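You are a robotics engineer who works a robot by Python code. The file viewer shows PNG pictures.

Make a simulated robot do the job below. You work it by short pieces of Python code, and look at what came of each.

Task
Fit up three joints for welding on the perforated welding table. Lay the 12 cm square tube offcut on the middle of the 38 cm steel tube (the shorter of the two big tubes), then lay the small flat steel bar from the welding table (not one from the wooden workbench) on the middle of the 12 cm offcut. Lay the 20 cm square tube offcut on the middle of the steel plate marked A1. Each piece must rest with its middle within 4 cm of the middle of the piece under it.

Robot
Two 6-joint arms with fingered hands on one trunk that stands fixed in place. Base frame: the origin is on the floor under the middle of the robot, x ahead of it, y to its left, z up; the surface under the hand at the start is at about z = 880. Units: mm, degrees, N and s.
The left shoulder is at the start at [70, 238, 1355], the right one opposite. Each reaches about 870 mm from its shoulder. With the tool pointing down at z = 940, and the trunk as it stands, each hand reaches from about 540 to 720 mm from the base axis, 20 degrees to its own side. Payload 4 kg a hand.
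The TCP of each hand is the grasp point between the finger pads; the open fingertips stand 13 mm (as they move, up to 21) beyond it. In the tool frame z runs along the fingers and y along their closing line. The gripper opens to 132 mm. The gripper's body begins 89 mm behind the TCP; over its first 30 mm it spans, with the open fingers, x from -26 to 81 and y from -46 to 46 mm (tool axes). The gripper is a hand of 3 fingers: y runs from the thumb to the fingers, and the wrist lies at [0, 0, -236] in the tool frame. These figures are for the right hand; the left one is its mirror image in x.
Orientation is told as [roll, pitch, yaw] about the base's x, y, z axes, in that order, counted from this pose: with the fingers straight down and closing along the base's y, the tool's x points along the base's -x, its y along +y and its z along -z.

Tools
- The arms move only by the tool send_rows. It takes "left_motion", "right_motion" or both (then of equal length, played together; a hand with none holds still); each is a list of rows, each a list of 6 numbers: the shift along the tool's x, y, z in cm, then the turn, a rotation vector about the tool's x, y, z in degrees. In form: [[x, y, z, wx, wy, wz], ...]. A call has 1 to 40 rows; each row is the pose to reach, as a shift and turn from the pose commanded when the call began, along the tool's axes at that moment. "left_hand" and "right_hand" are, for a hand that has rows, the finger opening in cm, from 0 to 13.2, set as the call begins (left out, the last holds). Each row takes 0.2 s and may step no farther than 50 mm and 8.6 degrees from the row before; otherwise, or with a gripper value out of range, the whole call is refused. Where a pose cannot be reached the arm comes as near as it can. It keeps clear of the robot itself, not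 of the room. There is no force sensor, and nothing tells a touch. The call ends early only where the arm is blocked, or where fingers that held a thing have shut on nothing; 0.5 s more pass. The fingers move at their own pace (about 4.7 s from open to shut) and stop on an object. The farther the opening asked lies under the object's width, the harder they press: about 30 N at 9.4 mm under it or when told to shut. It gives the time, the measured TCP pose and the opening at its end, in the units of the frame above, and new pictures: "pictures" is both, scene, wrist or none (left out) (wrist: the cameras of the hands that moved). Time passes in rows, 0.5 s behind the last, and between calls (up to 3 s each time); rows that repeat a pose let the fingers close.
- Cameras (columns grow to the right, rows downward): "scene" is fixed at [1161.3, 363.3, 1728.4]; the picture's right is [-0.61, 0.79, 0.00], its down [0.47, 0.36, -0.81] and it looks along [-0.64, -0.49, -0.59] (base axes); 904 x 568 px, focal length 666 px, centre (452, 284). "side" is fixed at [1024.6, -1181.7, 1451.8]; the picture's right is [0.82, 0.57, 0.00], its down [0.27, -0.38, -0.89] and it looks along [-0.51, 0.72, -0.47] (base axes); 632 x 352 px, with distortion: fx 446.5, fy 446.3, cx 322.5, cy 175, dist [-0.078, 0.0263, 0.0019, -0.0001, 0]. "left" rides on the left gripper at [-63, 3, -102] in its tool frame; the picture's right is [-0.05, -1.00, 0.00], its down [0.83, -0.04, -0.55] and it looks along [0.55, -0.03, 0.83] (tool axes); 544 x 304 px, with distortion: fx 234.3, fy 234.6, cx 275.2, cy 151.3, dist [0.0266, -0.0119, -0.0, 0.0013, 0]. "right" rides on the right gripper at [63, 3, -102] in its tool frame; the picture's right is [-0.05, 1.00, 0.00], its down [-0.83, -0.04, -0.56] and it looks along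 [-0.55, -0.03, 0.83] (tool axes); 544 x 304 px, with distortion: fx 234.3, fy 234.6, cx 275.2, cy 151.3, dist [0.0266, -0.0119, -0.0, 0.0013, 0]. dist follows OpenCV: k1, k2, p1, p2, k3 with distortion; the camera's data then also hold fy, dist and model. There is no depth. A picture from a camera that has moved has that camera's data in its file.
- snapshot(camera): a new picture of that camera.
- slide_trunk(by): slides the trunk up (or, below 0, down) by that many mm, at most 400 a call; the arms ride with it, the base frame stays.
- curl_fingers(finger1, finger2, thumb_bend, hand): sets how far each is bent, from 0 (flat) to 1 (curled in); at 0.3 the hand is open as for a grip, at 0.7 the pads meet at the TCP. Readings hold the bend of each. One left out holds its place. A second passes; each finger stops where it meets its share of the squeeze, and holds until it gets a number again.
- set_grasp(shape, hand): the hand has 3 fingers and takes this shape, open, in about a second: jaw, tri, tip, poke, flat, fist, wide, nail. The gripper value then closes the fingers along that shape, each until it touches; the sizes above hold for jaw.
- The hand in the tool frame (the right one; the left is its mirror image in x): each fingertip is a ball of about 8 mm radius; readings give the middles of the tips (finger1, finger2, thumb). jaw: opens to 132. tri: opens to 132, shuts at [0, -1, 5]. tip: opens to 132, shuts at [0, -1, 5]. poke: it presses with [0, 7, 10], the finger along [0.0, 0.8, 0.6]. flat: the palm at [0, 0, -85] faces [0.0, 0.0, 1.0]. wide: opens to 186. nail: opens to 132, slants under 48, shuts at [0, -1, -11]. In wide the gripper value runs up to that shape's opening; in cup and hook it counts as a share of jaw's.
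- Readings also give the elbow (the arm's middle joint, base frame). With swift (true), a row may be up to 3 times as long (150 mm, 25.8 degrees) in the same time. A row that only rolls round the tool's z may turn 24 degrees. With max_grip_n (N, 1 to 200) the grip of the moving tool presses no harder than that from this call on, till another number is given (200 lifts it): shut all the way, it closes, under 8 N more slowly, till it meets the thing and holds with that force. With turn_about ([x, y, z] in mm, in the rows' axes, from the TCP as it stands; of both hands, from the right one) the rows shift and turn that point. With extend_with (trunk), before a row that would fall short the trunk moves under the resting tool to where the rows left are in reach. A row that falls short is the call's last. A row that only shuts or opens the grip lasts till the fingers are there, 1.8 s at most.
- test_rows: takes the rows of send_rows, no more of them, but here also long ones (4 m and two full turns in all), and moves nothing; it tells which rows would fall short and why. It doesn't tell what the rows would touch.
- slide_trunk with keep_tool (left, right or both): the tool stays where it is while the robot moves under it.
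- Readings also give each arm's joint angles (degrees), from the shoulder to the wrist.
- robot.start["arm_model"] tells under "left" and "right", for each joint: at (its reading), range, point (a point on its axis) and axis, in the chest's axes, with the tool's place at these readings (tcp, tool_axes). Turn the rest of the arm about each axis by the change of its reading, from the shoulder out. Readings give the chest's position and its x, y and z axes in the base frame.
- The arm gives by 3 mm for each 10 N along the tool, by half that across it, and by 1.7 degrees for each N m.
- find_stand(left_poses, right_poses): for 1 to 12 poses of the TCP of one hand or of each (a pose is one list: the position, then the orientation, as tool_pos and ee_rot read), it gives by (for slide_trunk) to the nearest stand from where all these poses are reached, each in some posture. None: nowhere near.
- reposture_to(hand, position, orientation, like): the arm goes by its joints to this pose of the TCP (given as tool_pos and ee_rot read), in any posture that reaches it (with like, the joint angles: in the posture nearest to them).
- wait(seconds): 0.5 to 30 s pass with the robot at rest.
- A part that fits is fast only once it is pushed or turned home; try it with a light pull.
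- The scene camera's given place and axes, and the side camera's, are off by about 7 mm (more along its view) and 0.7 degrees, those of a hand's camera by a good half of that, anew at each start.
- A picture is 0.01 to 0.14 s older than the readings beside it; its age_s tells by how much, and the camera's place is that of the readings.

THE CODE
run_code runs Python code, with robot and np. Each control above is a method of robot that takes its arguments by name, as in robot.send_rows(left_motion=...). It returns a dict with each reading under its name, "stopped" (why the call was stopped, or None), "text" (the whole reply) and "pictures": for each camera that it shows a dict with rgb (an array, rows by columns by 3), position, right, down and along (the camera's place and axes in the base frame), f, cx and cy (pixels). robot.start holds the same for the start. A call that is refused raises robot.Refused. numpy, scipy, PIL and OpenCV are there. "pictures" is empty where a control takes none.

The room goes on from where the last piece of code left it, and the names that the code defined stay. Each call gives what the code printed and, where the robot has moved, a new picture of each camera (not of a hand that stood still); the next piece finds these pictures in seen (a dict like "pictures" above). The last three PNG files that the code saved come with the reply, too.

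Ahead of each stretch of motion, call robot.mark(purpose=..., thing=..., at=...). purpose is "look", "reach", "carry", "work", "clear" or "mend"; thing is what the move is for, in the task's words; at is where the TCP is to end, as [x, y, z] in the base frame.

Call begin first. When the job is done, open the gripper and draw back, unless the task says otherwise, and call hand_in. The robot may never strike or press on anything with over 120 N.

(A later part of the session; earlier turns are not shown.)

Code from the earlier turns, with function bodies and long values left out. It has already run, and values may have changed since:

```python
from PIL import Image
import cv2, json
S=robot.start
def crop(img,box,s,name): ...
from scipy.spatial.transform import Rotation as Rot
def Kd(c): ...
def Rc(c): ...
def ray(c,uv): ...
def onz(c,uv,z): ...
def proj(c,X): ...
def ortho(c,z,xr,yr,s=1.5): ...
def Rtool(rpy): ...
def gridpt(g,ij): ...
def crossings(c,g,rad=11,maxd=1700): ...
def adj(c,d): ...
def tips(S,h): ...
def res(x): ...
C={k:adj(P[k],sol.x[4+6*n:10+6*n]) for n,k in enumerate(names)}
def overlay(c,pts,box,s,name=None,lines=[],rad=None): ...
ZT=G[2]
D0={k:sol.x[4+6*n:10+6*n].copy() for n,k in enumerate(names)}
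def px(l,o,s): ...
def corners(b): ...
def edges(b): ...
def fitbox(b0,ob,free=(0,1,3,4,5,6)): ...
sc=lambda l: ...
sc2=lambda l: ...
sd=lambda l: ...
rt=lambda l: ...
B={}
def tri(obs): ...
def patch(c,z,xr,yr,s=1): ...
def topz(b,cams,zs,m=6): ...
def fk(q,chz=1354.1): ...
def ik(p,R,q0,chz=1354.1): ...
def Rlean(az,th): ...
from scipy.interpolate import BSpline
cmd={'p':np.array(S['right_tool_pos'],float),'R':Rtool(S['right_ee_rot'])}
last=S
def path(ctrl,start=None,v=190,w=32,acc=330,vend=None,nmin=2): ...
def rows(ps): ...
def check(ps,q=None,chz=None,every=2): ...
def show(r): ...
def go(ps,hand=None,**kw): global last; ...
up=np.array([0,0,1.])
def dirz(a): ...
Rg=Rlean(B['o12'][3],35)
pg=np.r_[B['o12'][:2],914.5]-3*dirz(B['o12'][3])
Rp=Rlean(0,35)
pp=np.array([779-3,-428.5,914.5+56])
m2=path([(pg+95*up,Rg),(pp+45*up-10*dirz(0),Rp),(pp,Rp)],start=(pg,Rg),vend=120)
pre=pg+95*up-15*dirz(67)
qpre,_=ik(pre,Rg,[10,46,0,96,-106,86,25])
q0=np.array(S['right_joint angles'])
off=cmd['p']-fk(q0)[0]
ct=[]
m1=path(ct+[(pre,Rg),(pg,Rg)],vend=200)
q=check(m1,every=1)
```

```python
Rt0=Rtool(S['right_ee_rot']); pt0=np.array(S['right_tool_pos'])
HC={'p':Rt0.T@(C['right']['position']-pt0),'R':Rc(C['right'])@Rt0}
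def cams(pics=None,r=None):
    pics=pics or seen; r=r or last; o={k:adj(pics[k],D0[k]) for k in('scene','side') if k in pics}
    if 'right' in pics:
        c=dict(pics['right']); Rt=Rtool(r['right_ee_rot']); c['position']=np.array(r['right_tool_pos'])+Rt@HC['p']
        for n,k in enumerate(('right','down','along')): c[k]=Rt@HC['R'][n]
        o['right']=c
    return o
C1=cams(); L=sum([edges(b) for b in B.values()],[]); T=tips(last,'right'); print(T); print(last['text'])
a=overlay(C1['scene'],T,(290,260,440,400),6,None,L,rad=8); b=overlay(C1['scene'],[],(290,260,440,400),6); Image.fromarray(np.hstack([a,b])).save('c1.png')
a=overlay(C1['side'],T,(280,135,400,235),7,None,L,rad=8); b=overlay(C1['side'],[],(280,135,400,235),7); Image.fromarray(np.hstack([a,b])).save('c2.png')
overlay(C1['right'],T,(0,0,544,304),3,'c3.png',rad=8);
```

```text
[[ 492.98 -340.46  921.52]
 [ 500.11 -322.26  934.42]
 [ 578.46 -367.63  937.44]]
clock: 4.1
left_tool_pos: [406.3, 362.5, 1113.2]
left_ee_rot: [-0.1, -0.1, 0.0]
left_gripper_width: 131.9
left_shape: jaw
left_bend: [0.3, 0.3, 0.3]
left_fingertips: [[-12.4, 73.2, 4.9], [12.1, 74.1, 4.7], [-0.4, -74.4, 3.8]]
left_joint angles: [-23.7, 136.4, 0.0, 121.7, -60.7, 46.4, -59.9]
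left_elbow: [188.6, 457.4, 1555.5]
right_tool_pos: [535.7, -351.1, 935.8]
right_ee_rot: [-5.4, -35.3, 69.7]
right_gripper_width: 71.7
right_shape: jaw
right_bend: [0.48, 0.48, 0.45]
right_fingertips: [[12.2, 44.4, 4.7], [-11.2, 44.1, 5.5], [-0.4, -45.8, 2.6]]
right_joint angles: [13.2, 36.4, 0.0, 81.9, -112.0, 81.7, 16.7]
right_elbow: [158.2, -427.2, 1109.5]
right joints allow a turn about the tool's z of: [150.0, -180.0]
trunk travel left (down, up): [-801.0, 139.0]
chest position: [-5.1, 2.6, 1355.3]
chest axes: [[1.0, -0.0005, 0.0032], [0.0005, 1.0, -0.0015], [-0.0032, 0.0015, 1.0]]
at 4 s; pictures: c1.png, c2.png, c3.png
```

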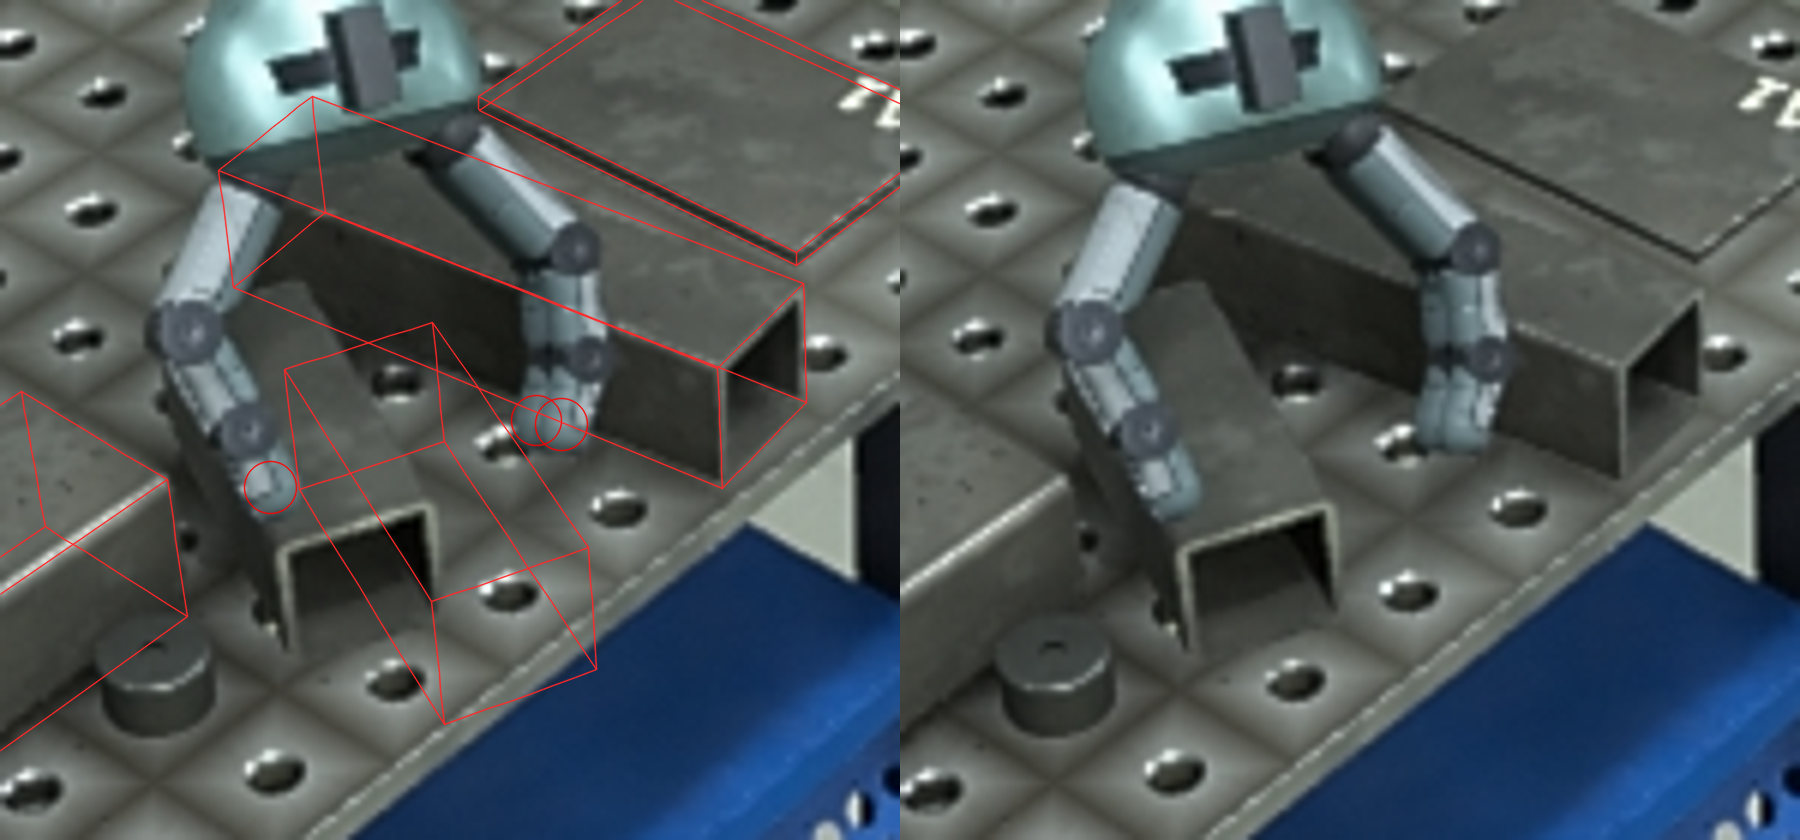

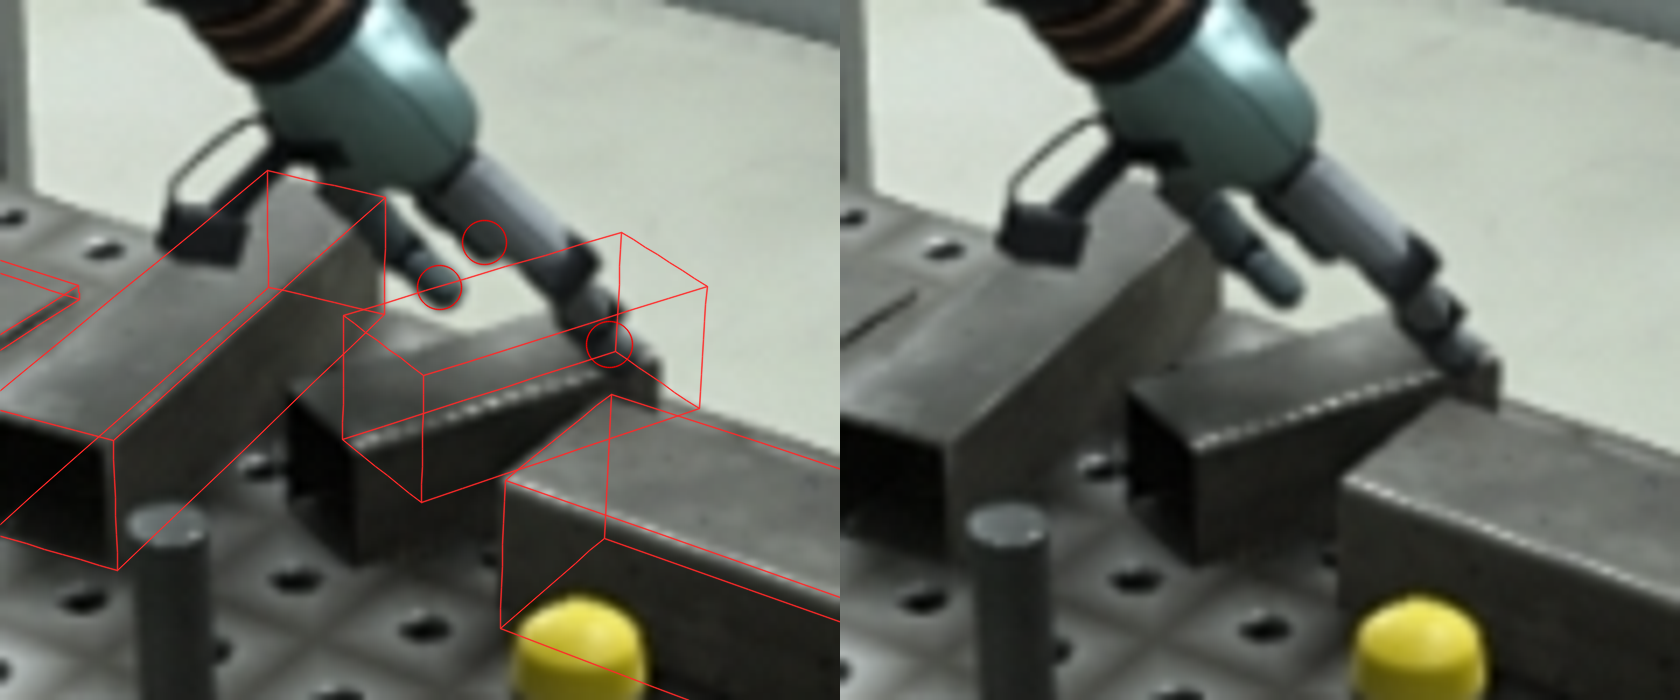

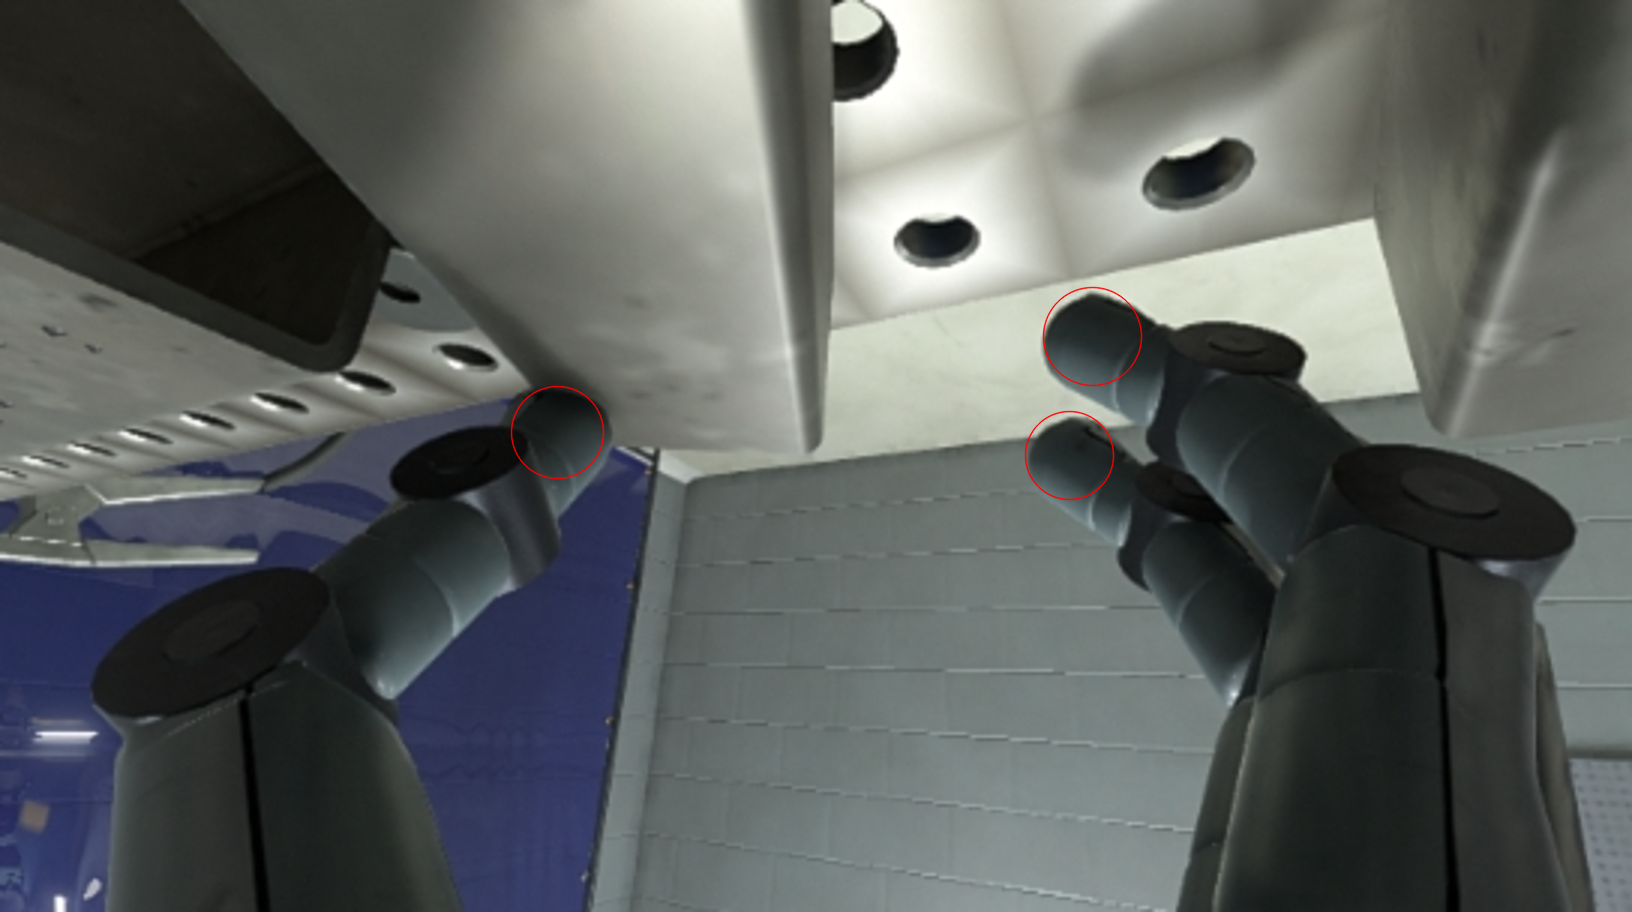

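```python
s1=lambda l:px(l,(290,260),6); s2=lambda l:px(l,(280,135),7)
b,e=fitbox([545,-390,ZT,66,120.7,46.1,48.1],[(C1['scene'],1,s1([(281,546),(431,507),(303,281)])),(C1['scene'],0,s1([(288,652),(437,608)])),
 (C1['side'],1,s2([(288,386),(355,448),(661,361)])),(C1['side'],0,s2([(356,566)]))],free=(0,1,3)); print(b,e)
B['o12'][[0,1,3]]=b[[0,1,3]]
L=sum([edges(b) for b in B.values()],[])
overlay(C1['right'],T,(0,0,544,304),3,'c3.png',L,rad=8);
overlay(C1['scene'],[],(0,150,520,568),3,'c1.png',L);
def plan_view(extra,name,xr=(380,680),yr=(-520,-280),s=4):
    im=np.full(((xr[1]-xr[0])*s,(yr[1]-yr[0])*s,3),255,np.uint8); f=lambda p:(int((yr[1]-p[1])*s),int((xr[1]-p[0])*s))
    for b in B.values(): cv2.polylines(im,[np.array([f(p) for p in corners(b)[:4]])],True,(0,0,0),2)
    for p,r,col in extra: cv2.circle(im,f(p),int(r*s),col,1); cv2.putText(im,str(int(p[2]-r)),f(p),0,0.4,col,1)
    Image.fromarray(im).save(name)
# finger joints in the tool frame from the hand camera
Rt=Rtool(last['right_ee_rot']); pt=np.array(last['right_tool_pos'])
def toolx(uv,x):
    d=Rt.T@ray(C1['right'],rt([uv]))[0]; return HC['p']+d*(x-HC['p'][0])/d[0]
print('f1 DIP',toolx((1237,343),21),'f1 PIP',toolx((1452,492),22.5),'th DIP',toolx((458,458),9),'th PIP',toolx((212,635),10.5))
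```

```text
[ 542.94 -397.02  880.69   64.22  120.7    46.1    48.1 ] 0.9588687846950635
code4:67: RuntimeWarning: invalid value encountered in cast
  q=f(np.linspace(a,b,8)); cv2.polylines(im,[np.round(q).astype(np.int32)],False,(255,40,40),1,cv2.LINE_AA)
f1 DIP [ 21.    53.96 -18.22] f1 PIP [ 22.5   55.63 -51.76] th DIP [  9.   -50.04 -19.17] th PIP [ 10.5  -59.25 -52.38]
at 4 s; pictures: c3.png, c1.png
```

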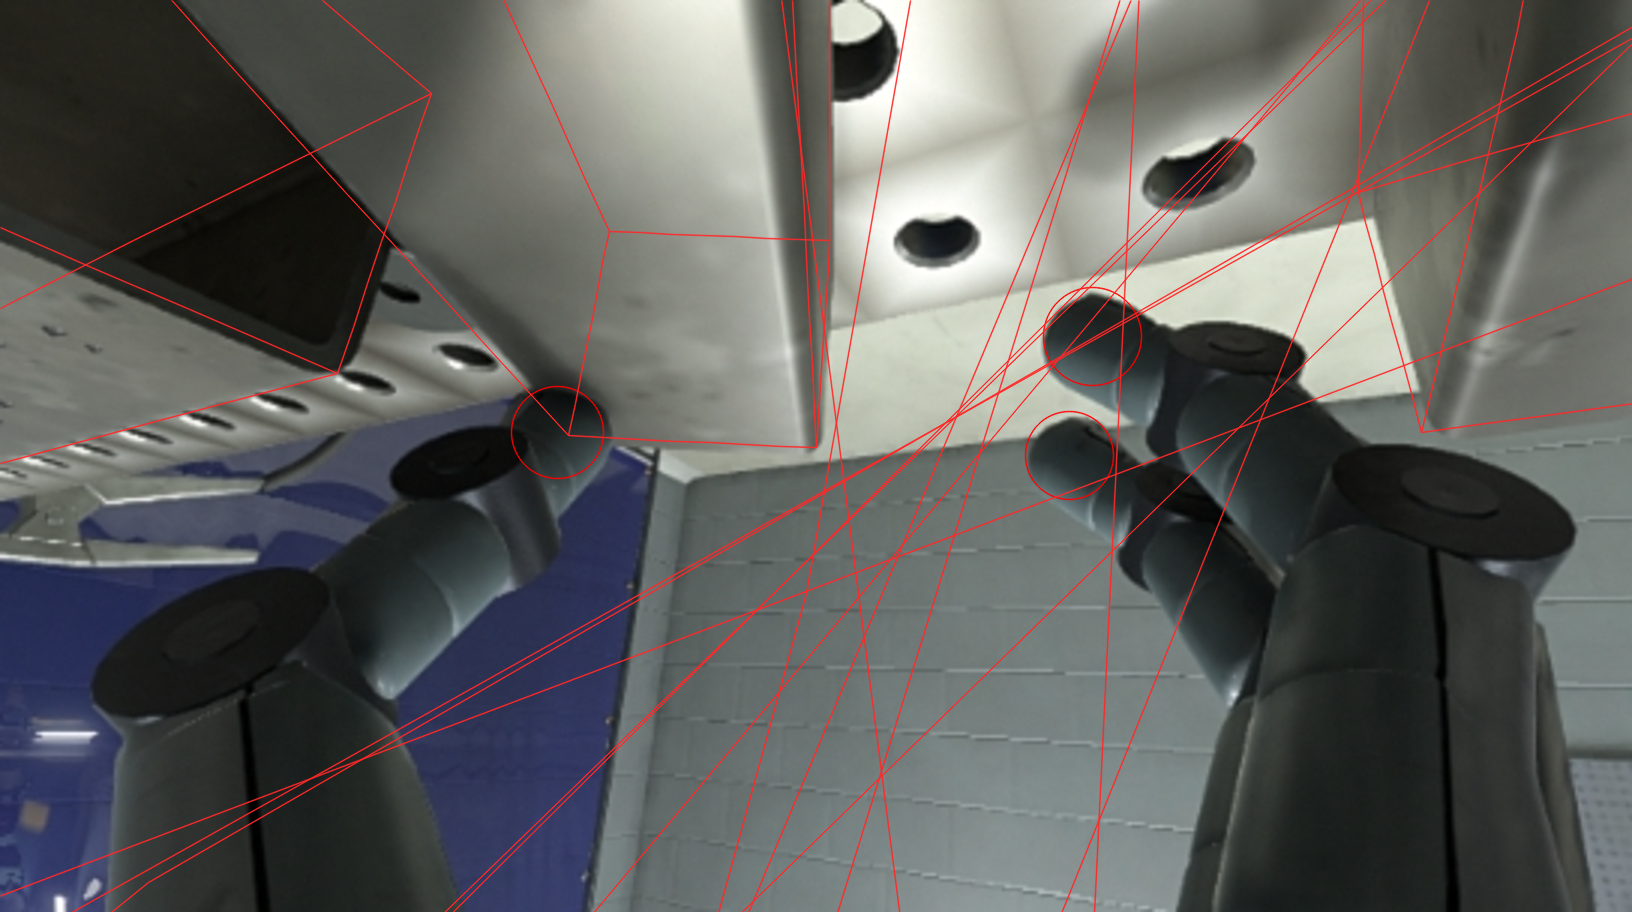

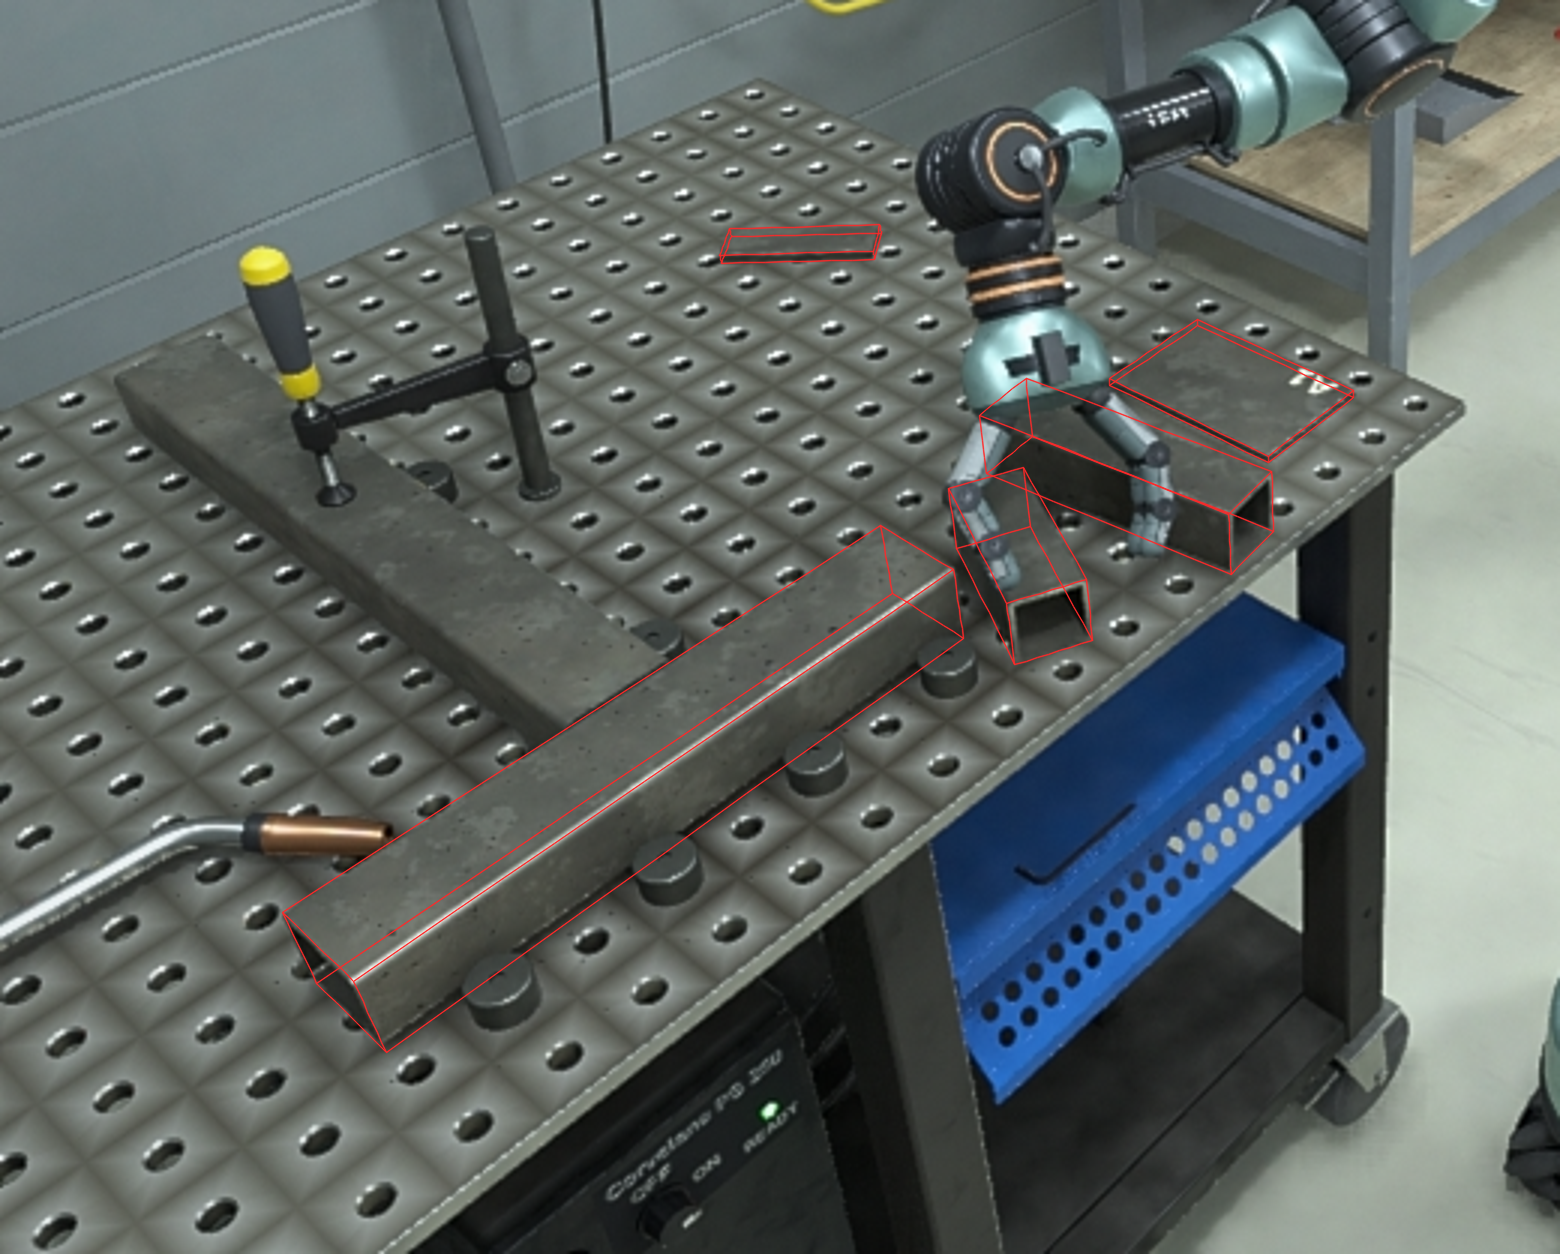

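```python
az=B['o12'][3]; Rg=Rlean(az,35); pg=np.r_[B['o12'][:2],916]-3*dirz(az)
m=path([(cmd['p']+48*up,cmd['R']),(pg+42*up,Rg)],v=120)
print(robot.test_rows(right_motion=rows(m))['text'], m[-1][0]+np.array(last['right_fingertips'])@Rg.T)
robot.mark(purpose="mend",thing="12 cm square tube offcut",at=m[-1][0].round(1).tolist())
r=go(m)
def overlay(c,pts,box,s,name=None,lines=[],rad=None):
    im=Image.fromarray(c['rgb']).crop(box); im=np.array(im.resize((im.width*s,im.height*s),Image.BICUBIC))
    f=lambda X:((proj(c,X)+0.5-box[:2])*s-0.5)
    if len(pts):
        for p,X in zip(f(pts),np.array(pts)):
            r=3 if rad is None else int(rad*c['f']/((X-c['position'])@c['along'])*s)
            cv2.circle(im,tuple(np.round(p).astype(int).tolist()),r,(255,0,0),1,cv2.LINE_AA)
    for a,b in lines:
        X=np.linspace(a,b,40); d=X-c['position']; ok=d@c['along']>0.55*np.linalg.norm(d,axis=1)
        if ok.sum()>1: cv2.polylines(im,[np.round(f(X[ok])*16).astype(np.int32)],False,(255,40,40),1,cv2.LINE_AA,4)
    if name: Image.fromarray(im).save(name)
    return im
def look(center=None,w=75):
    global C1
    C1=cams(); L=sum([edges(b) for b in B.values()],[]); T=tips(last,'right'); center=T.mean(0) if center is None else center
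    for k,n,ww,s in(('scene','c1.png',w,450//w),('side','c2.png',w,450//w)):
        u,v=proj(C1[k],center)[0].astype(int).tolist(); box=(u-ww,v-ww,u+ww,v+ww-20)
        Image.fromarray(np.hstack([overlay(C1[k],T,box,s,None,L,rad=8),overlay(C1[k],[],box,s)])).save(n)
    if 'right' in C1: overlay(C1['right'],T,(0,0,544,304),3,'c3.png',L,rad=8)
def snap():
    global seen
    pics={}
    for k in('scene','side','right'): pics.update(robot.snapshot(camera=k)['pictures'])
    seen=pics
snap(); look()
```

```text
every row is in reach
right fingertips at the last pose, as now bent (base frame): [[498.0, -387.0, 947.0], [507.0, -369.0, 961.0], [583.0, -419.0, 957.0]] [[ 498.48 -386.98  947.15]
 [ 507.28 -369.44  959.92]
 [ 583.67 -418.    956.1 ]]
stopped None clock 5.6 chest z 1354.5
tool_pos [543.1, -401.5, 957.4]
ee_rot [-0.1, -35.2, 64.4]
gripper_width 71.8
bend [0.48, 0.48, 0.48]
fingertips [[12.2, 44.4, 4.7], [-11.2, 44.1, 5.5], [0.1, -44.7, 3.8]]
joint angles [18.3, 41.7, 0.0, 75.1, -106.7, 86.6, 16.7]
elbow [173.6, -450.3, 1140.0]
err [ 1.47 -1.78 -0.6 ] [ 0.14 -0.16  0.12]
at 6 s; pictures: scene, right, left, side, c1.png, c2.png, c3.png
```

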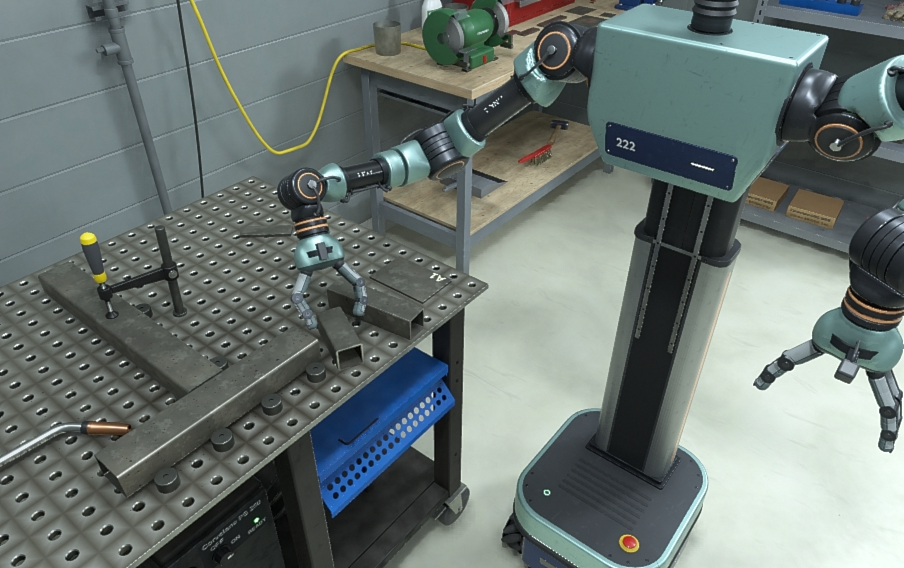

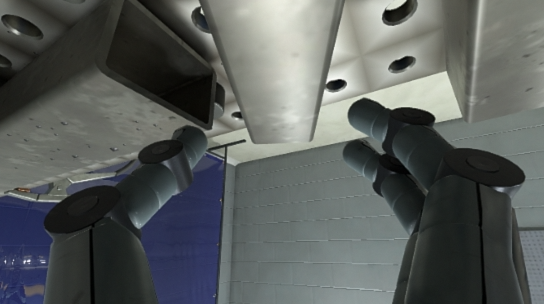

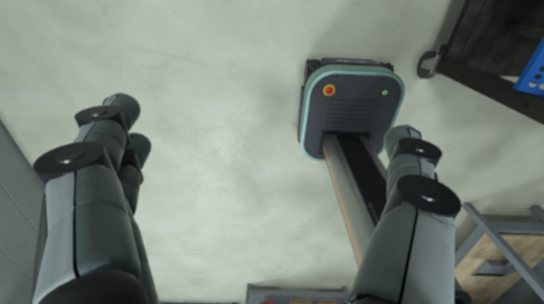

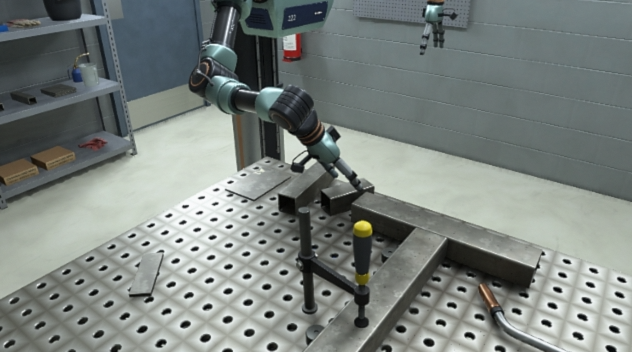

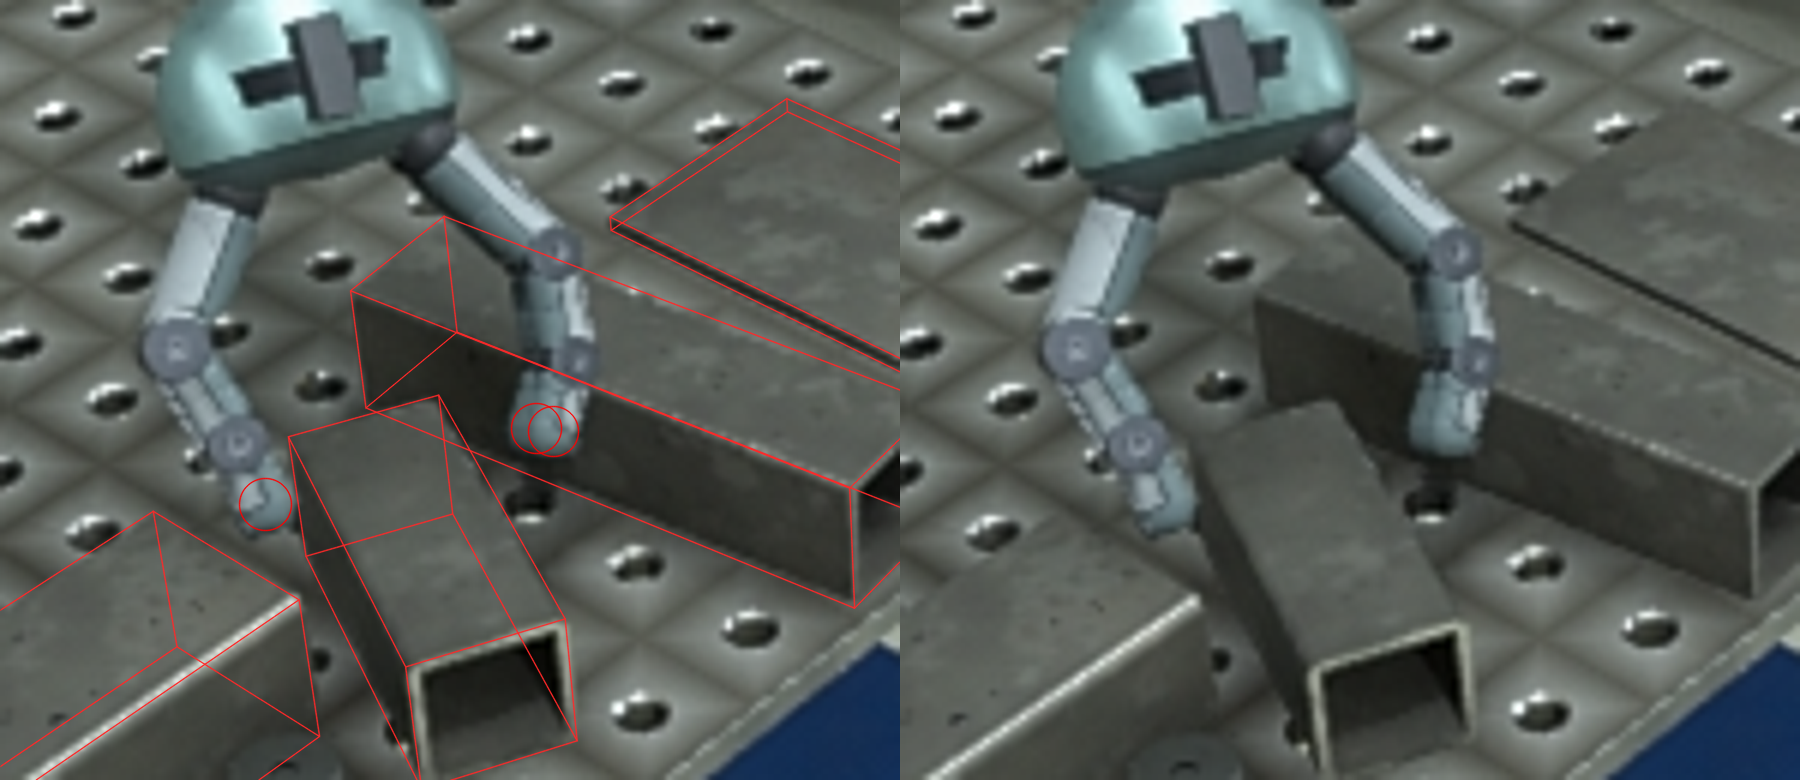

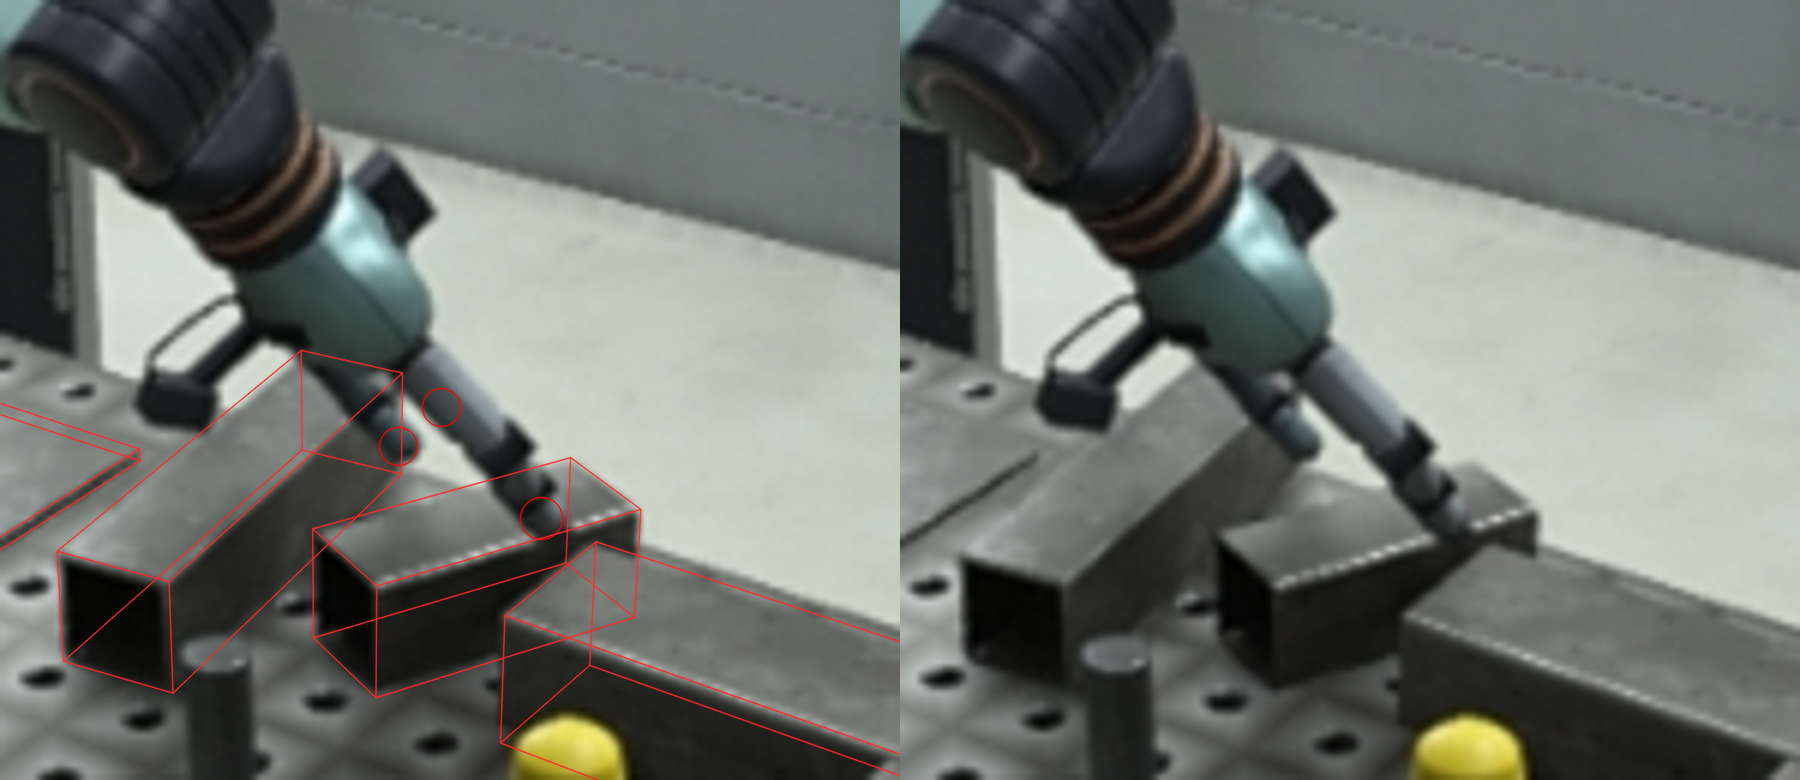

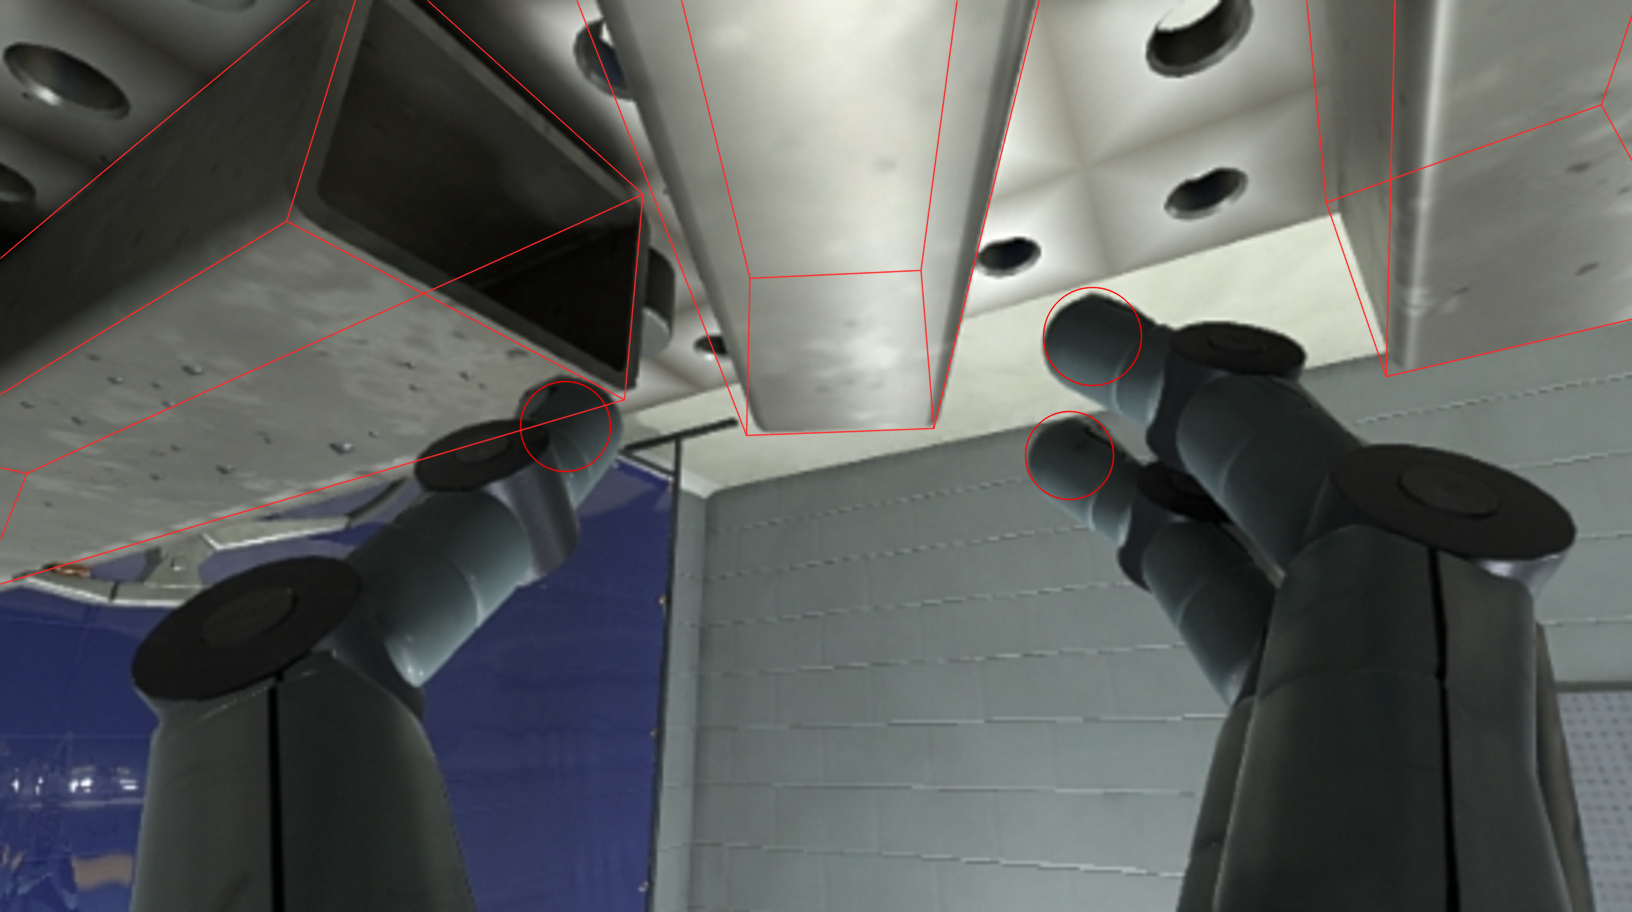

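```python
pg=pg+2.8*dirz(az+90)
robot.mark(purpose="reach",thing="12 cm square tube offcut",at=pg.round(1).tolist())
r=go(path([(pg+25*up,Rg),(pg,Rg)],v=80,vend=150),hand=6.1)
if np.linalg.norm(np.array(r['right_tool_pos'])-pg)<4:
    r=go([(pg,Rg)],hand=3.4)
snap(); look()
```

```text
stopped None clock 7.6 chest z 1354.6
tool_pos [539.2, -398.8, 917.3]
ee_rot [-0.2, -35.2, 64.5]
gripper_width 60.3
bend [0.52, 0.52, 0.52]
fingertips [[11.7, 37.6, 5.5], [-11.7, 37.5, 4.9], [0.7, -39.0, 4.6]]
joint angles [17.1, 38.8, 0.0, 70.8, -108.9, 83.5, 12.2]
elbow [171.8, -438.4, 1122.1]
err [ 0.09 -0.3   1.3 ] [ 0.11 -0.23  0.16]
stopped None clock 8.7 chest z 1354.5
tool_pos [539.7, -398.6, 916.2]
ee_rot [0.0, -35.2, 64.4]
gripper_width 45.5
bend [0.57, 0.57, 0.56]
fingertips [[11.9, 30.1, 5.5], [-11.9, 30.0, 5.4], [-0.4, -30.1, 2.6]]
joint angles [17.1, 38.8, 0.0, 70.7, -108.9, 83.5, 12.2]
elbow [172.5, -438.3, 1122.8]
err [ 0.59 -0.1   0.2 ] [ 0.18 -0.09  0.18]
at 9 s; pictures: scene, right, side, c1.png, c2.png, c3.png
```

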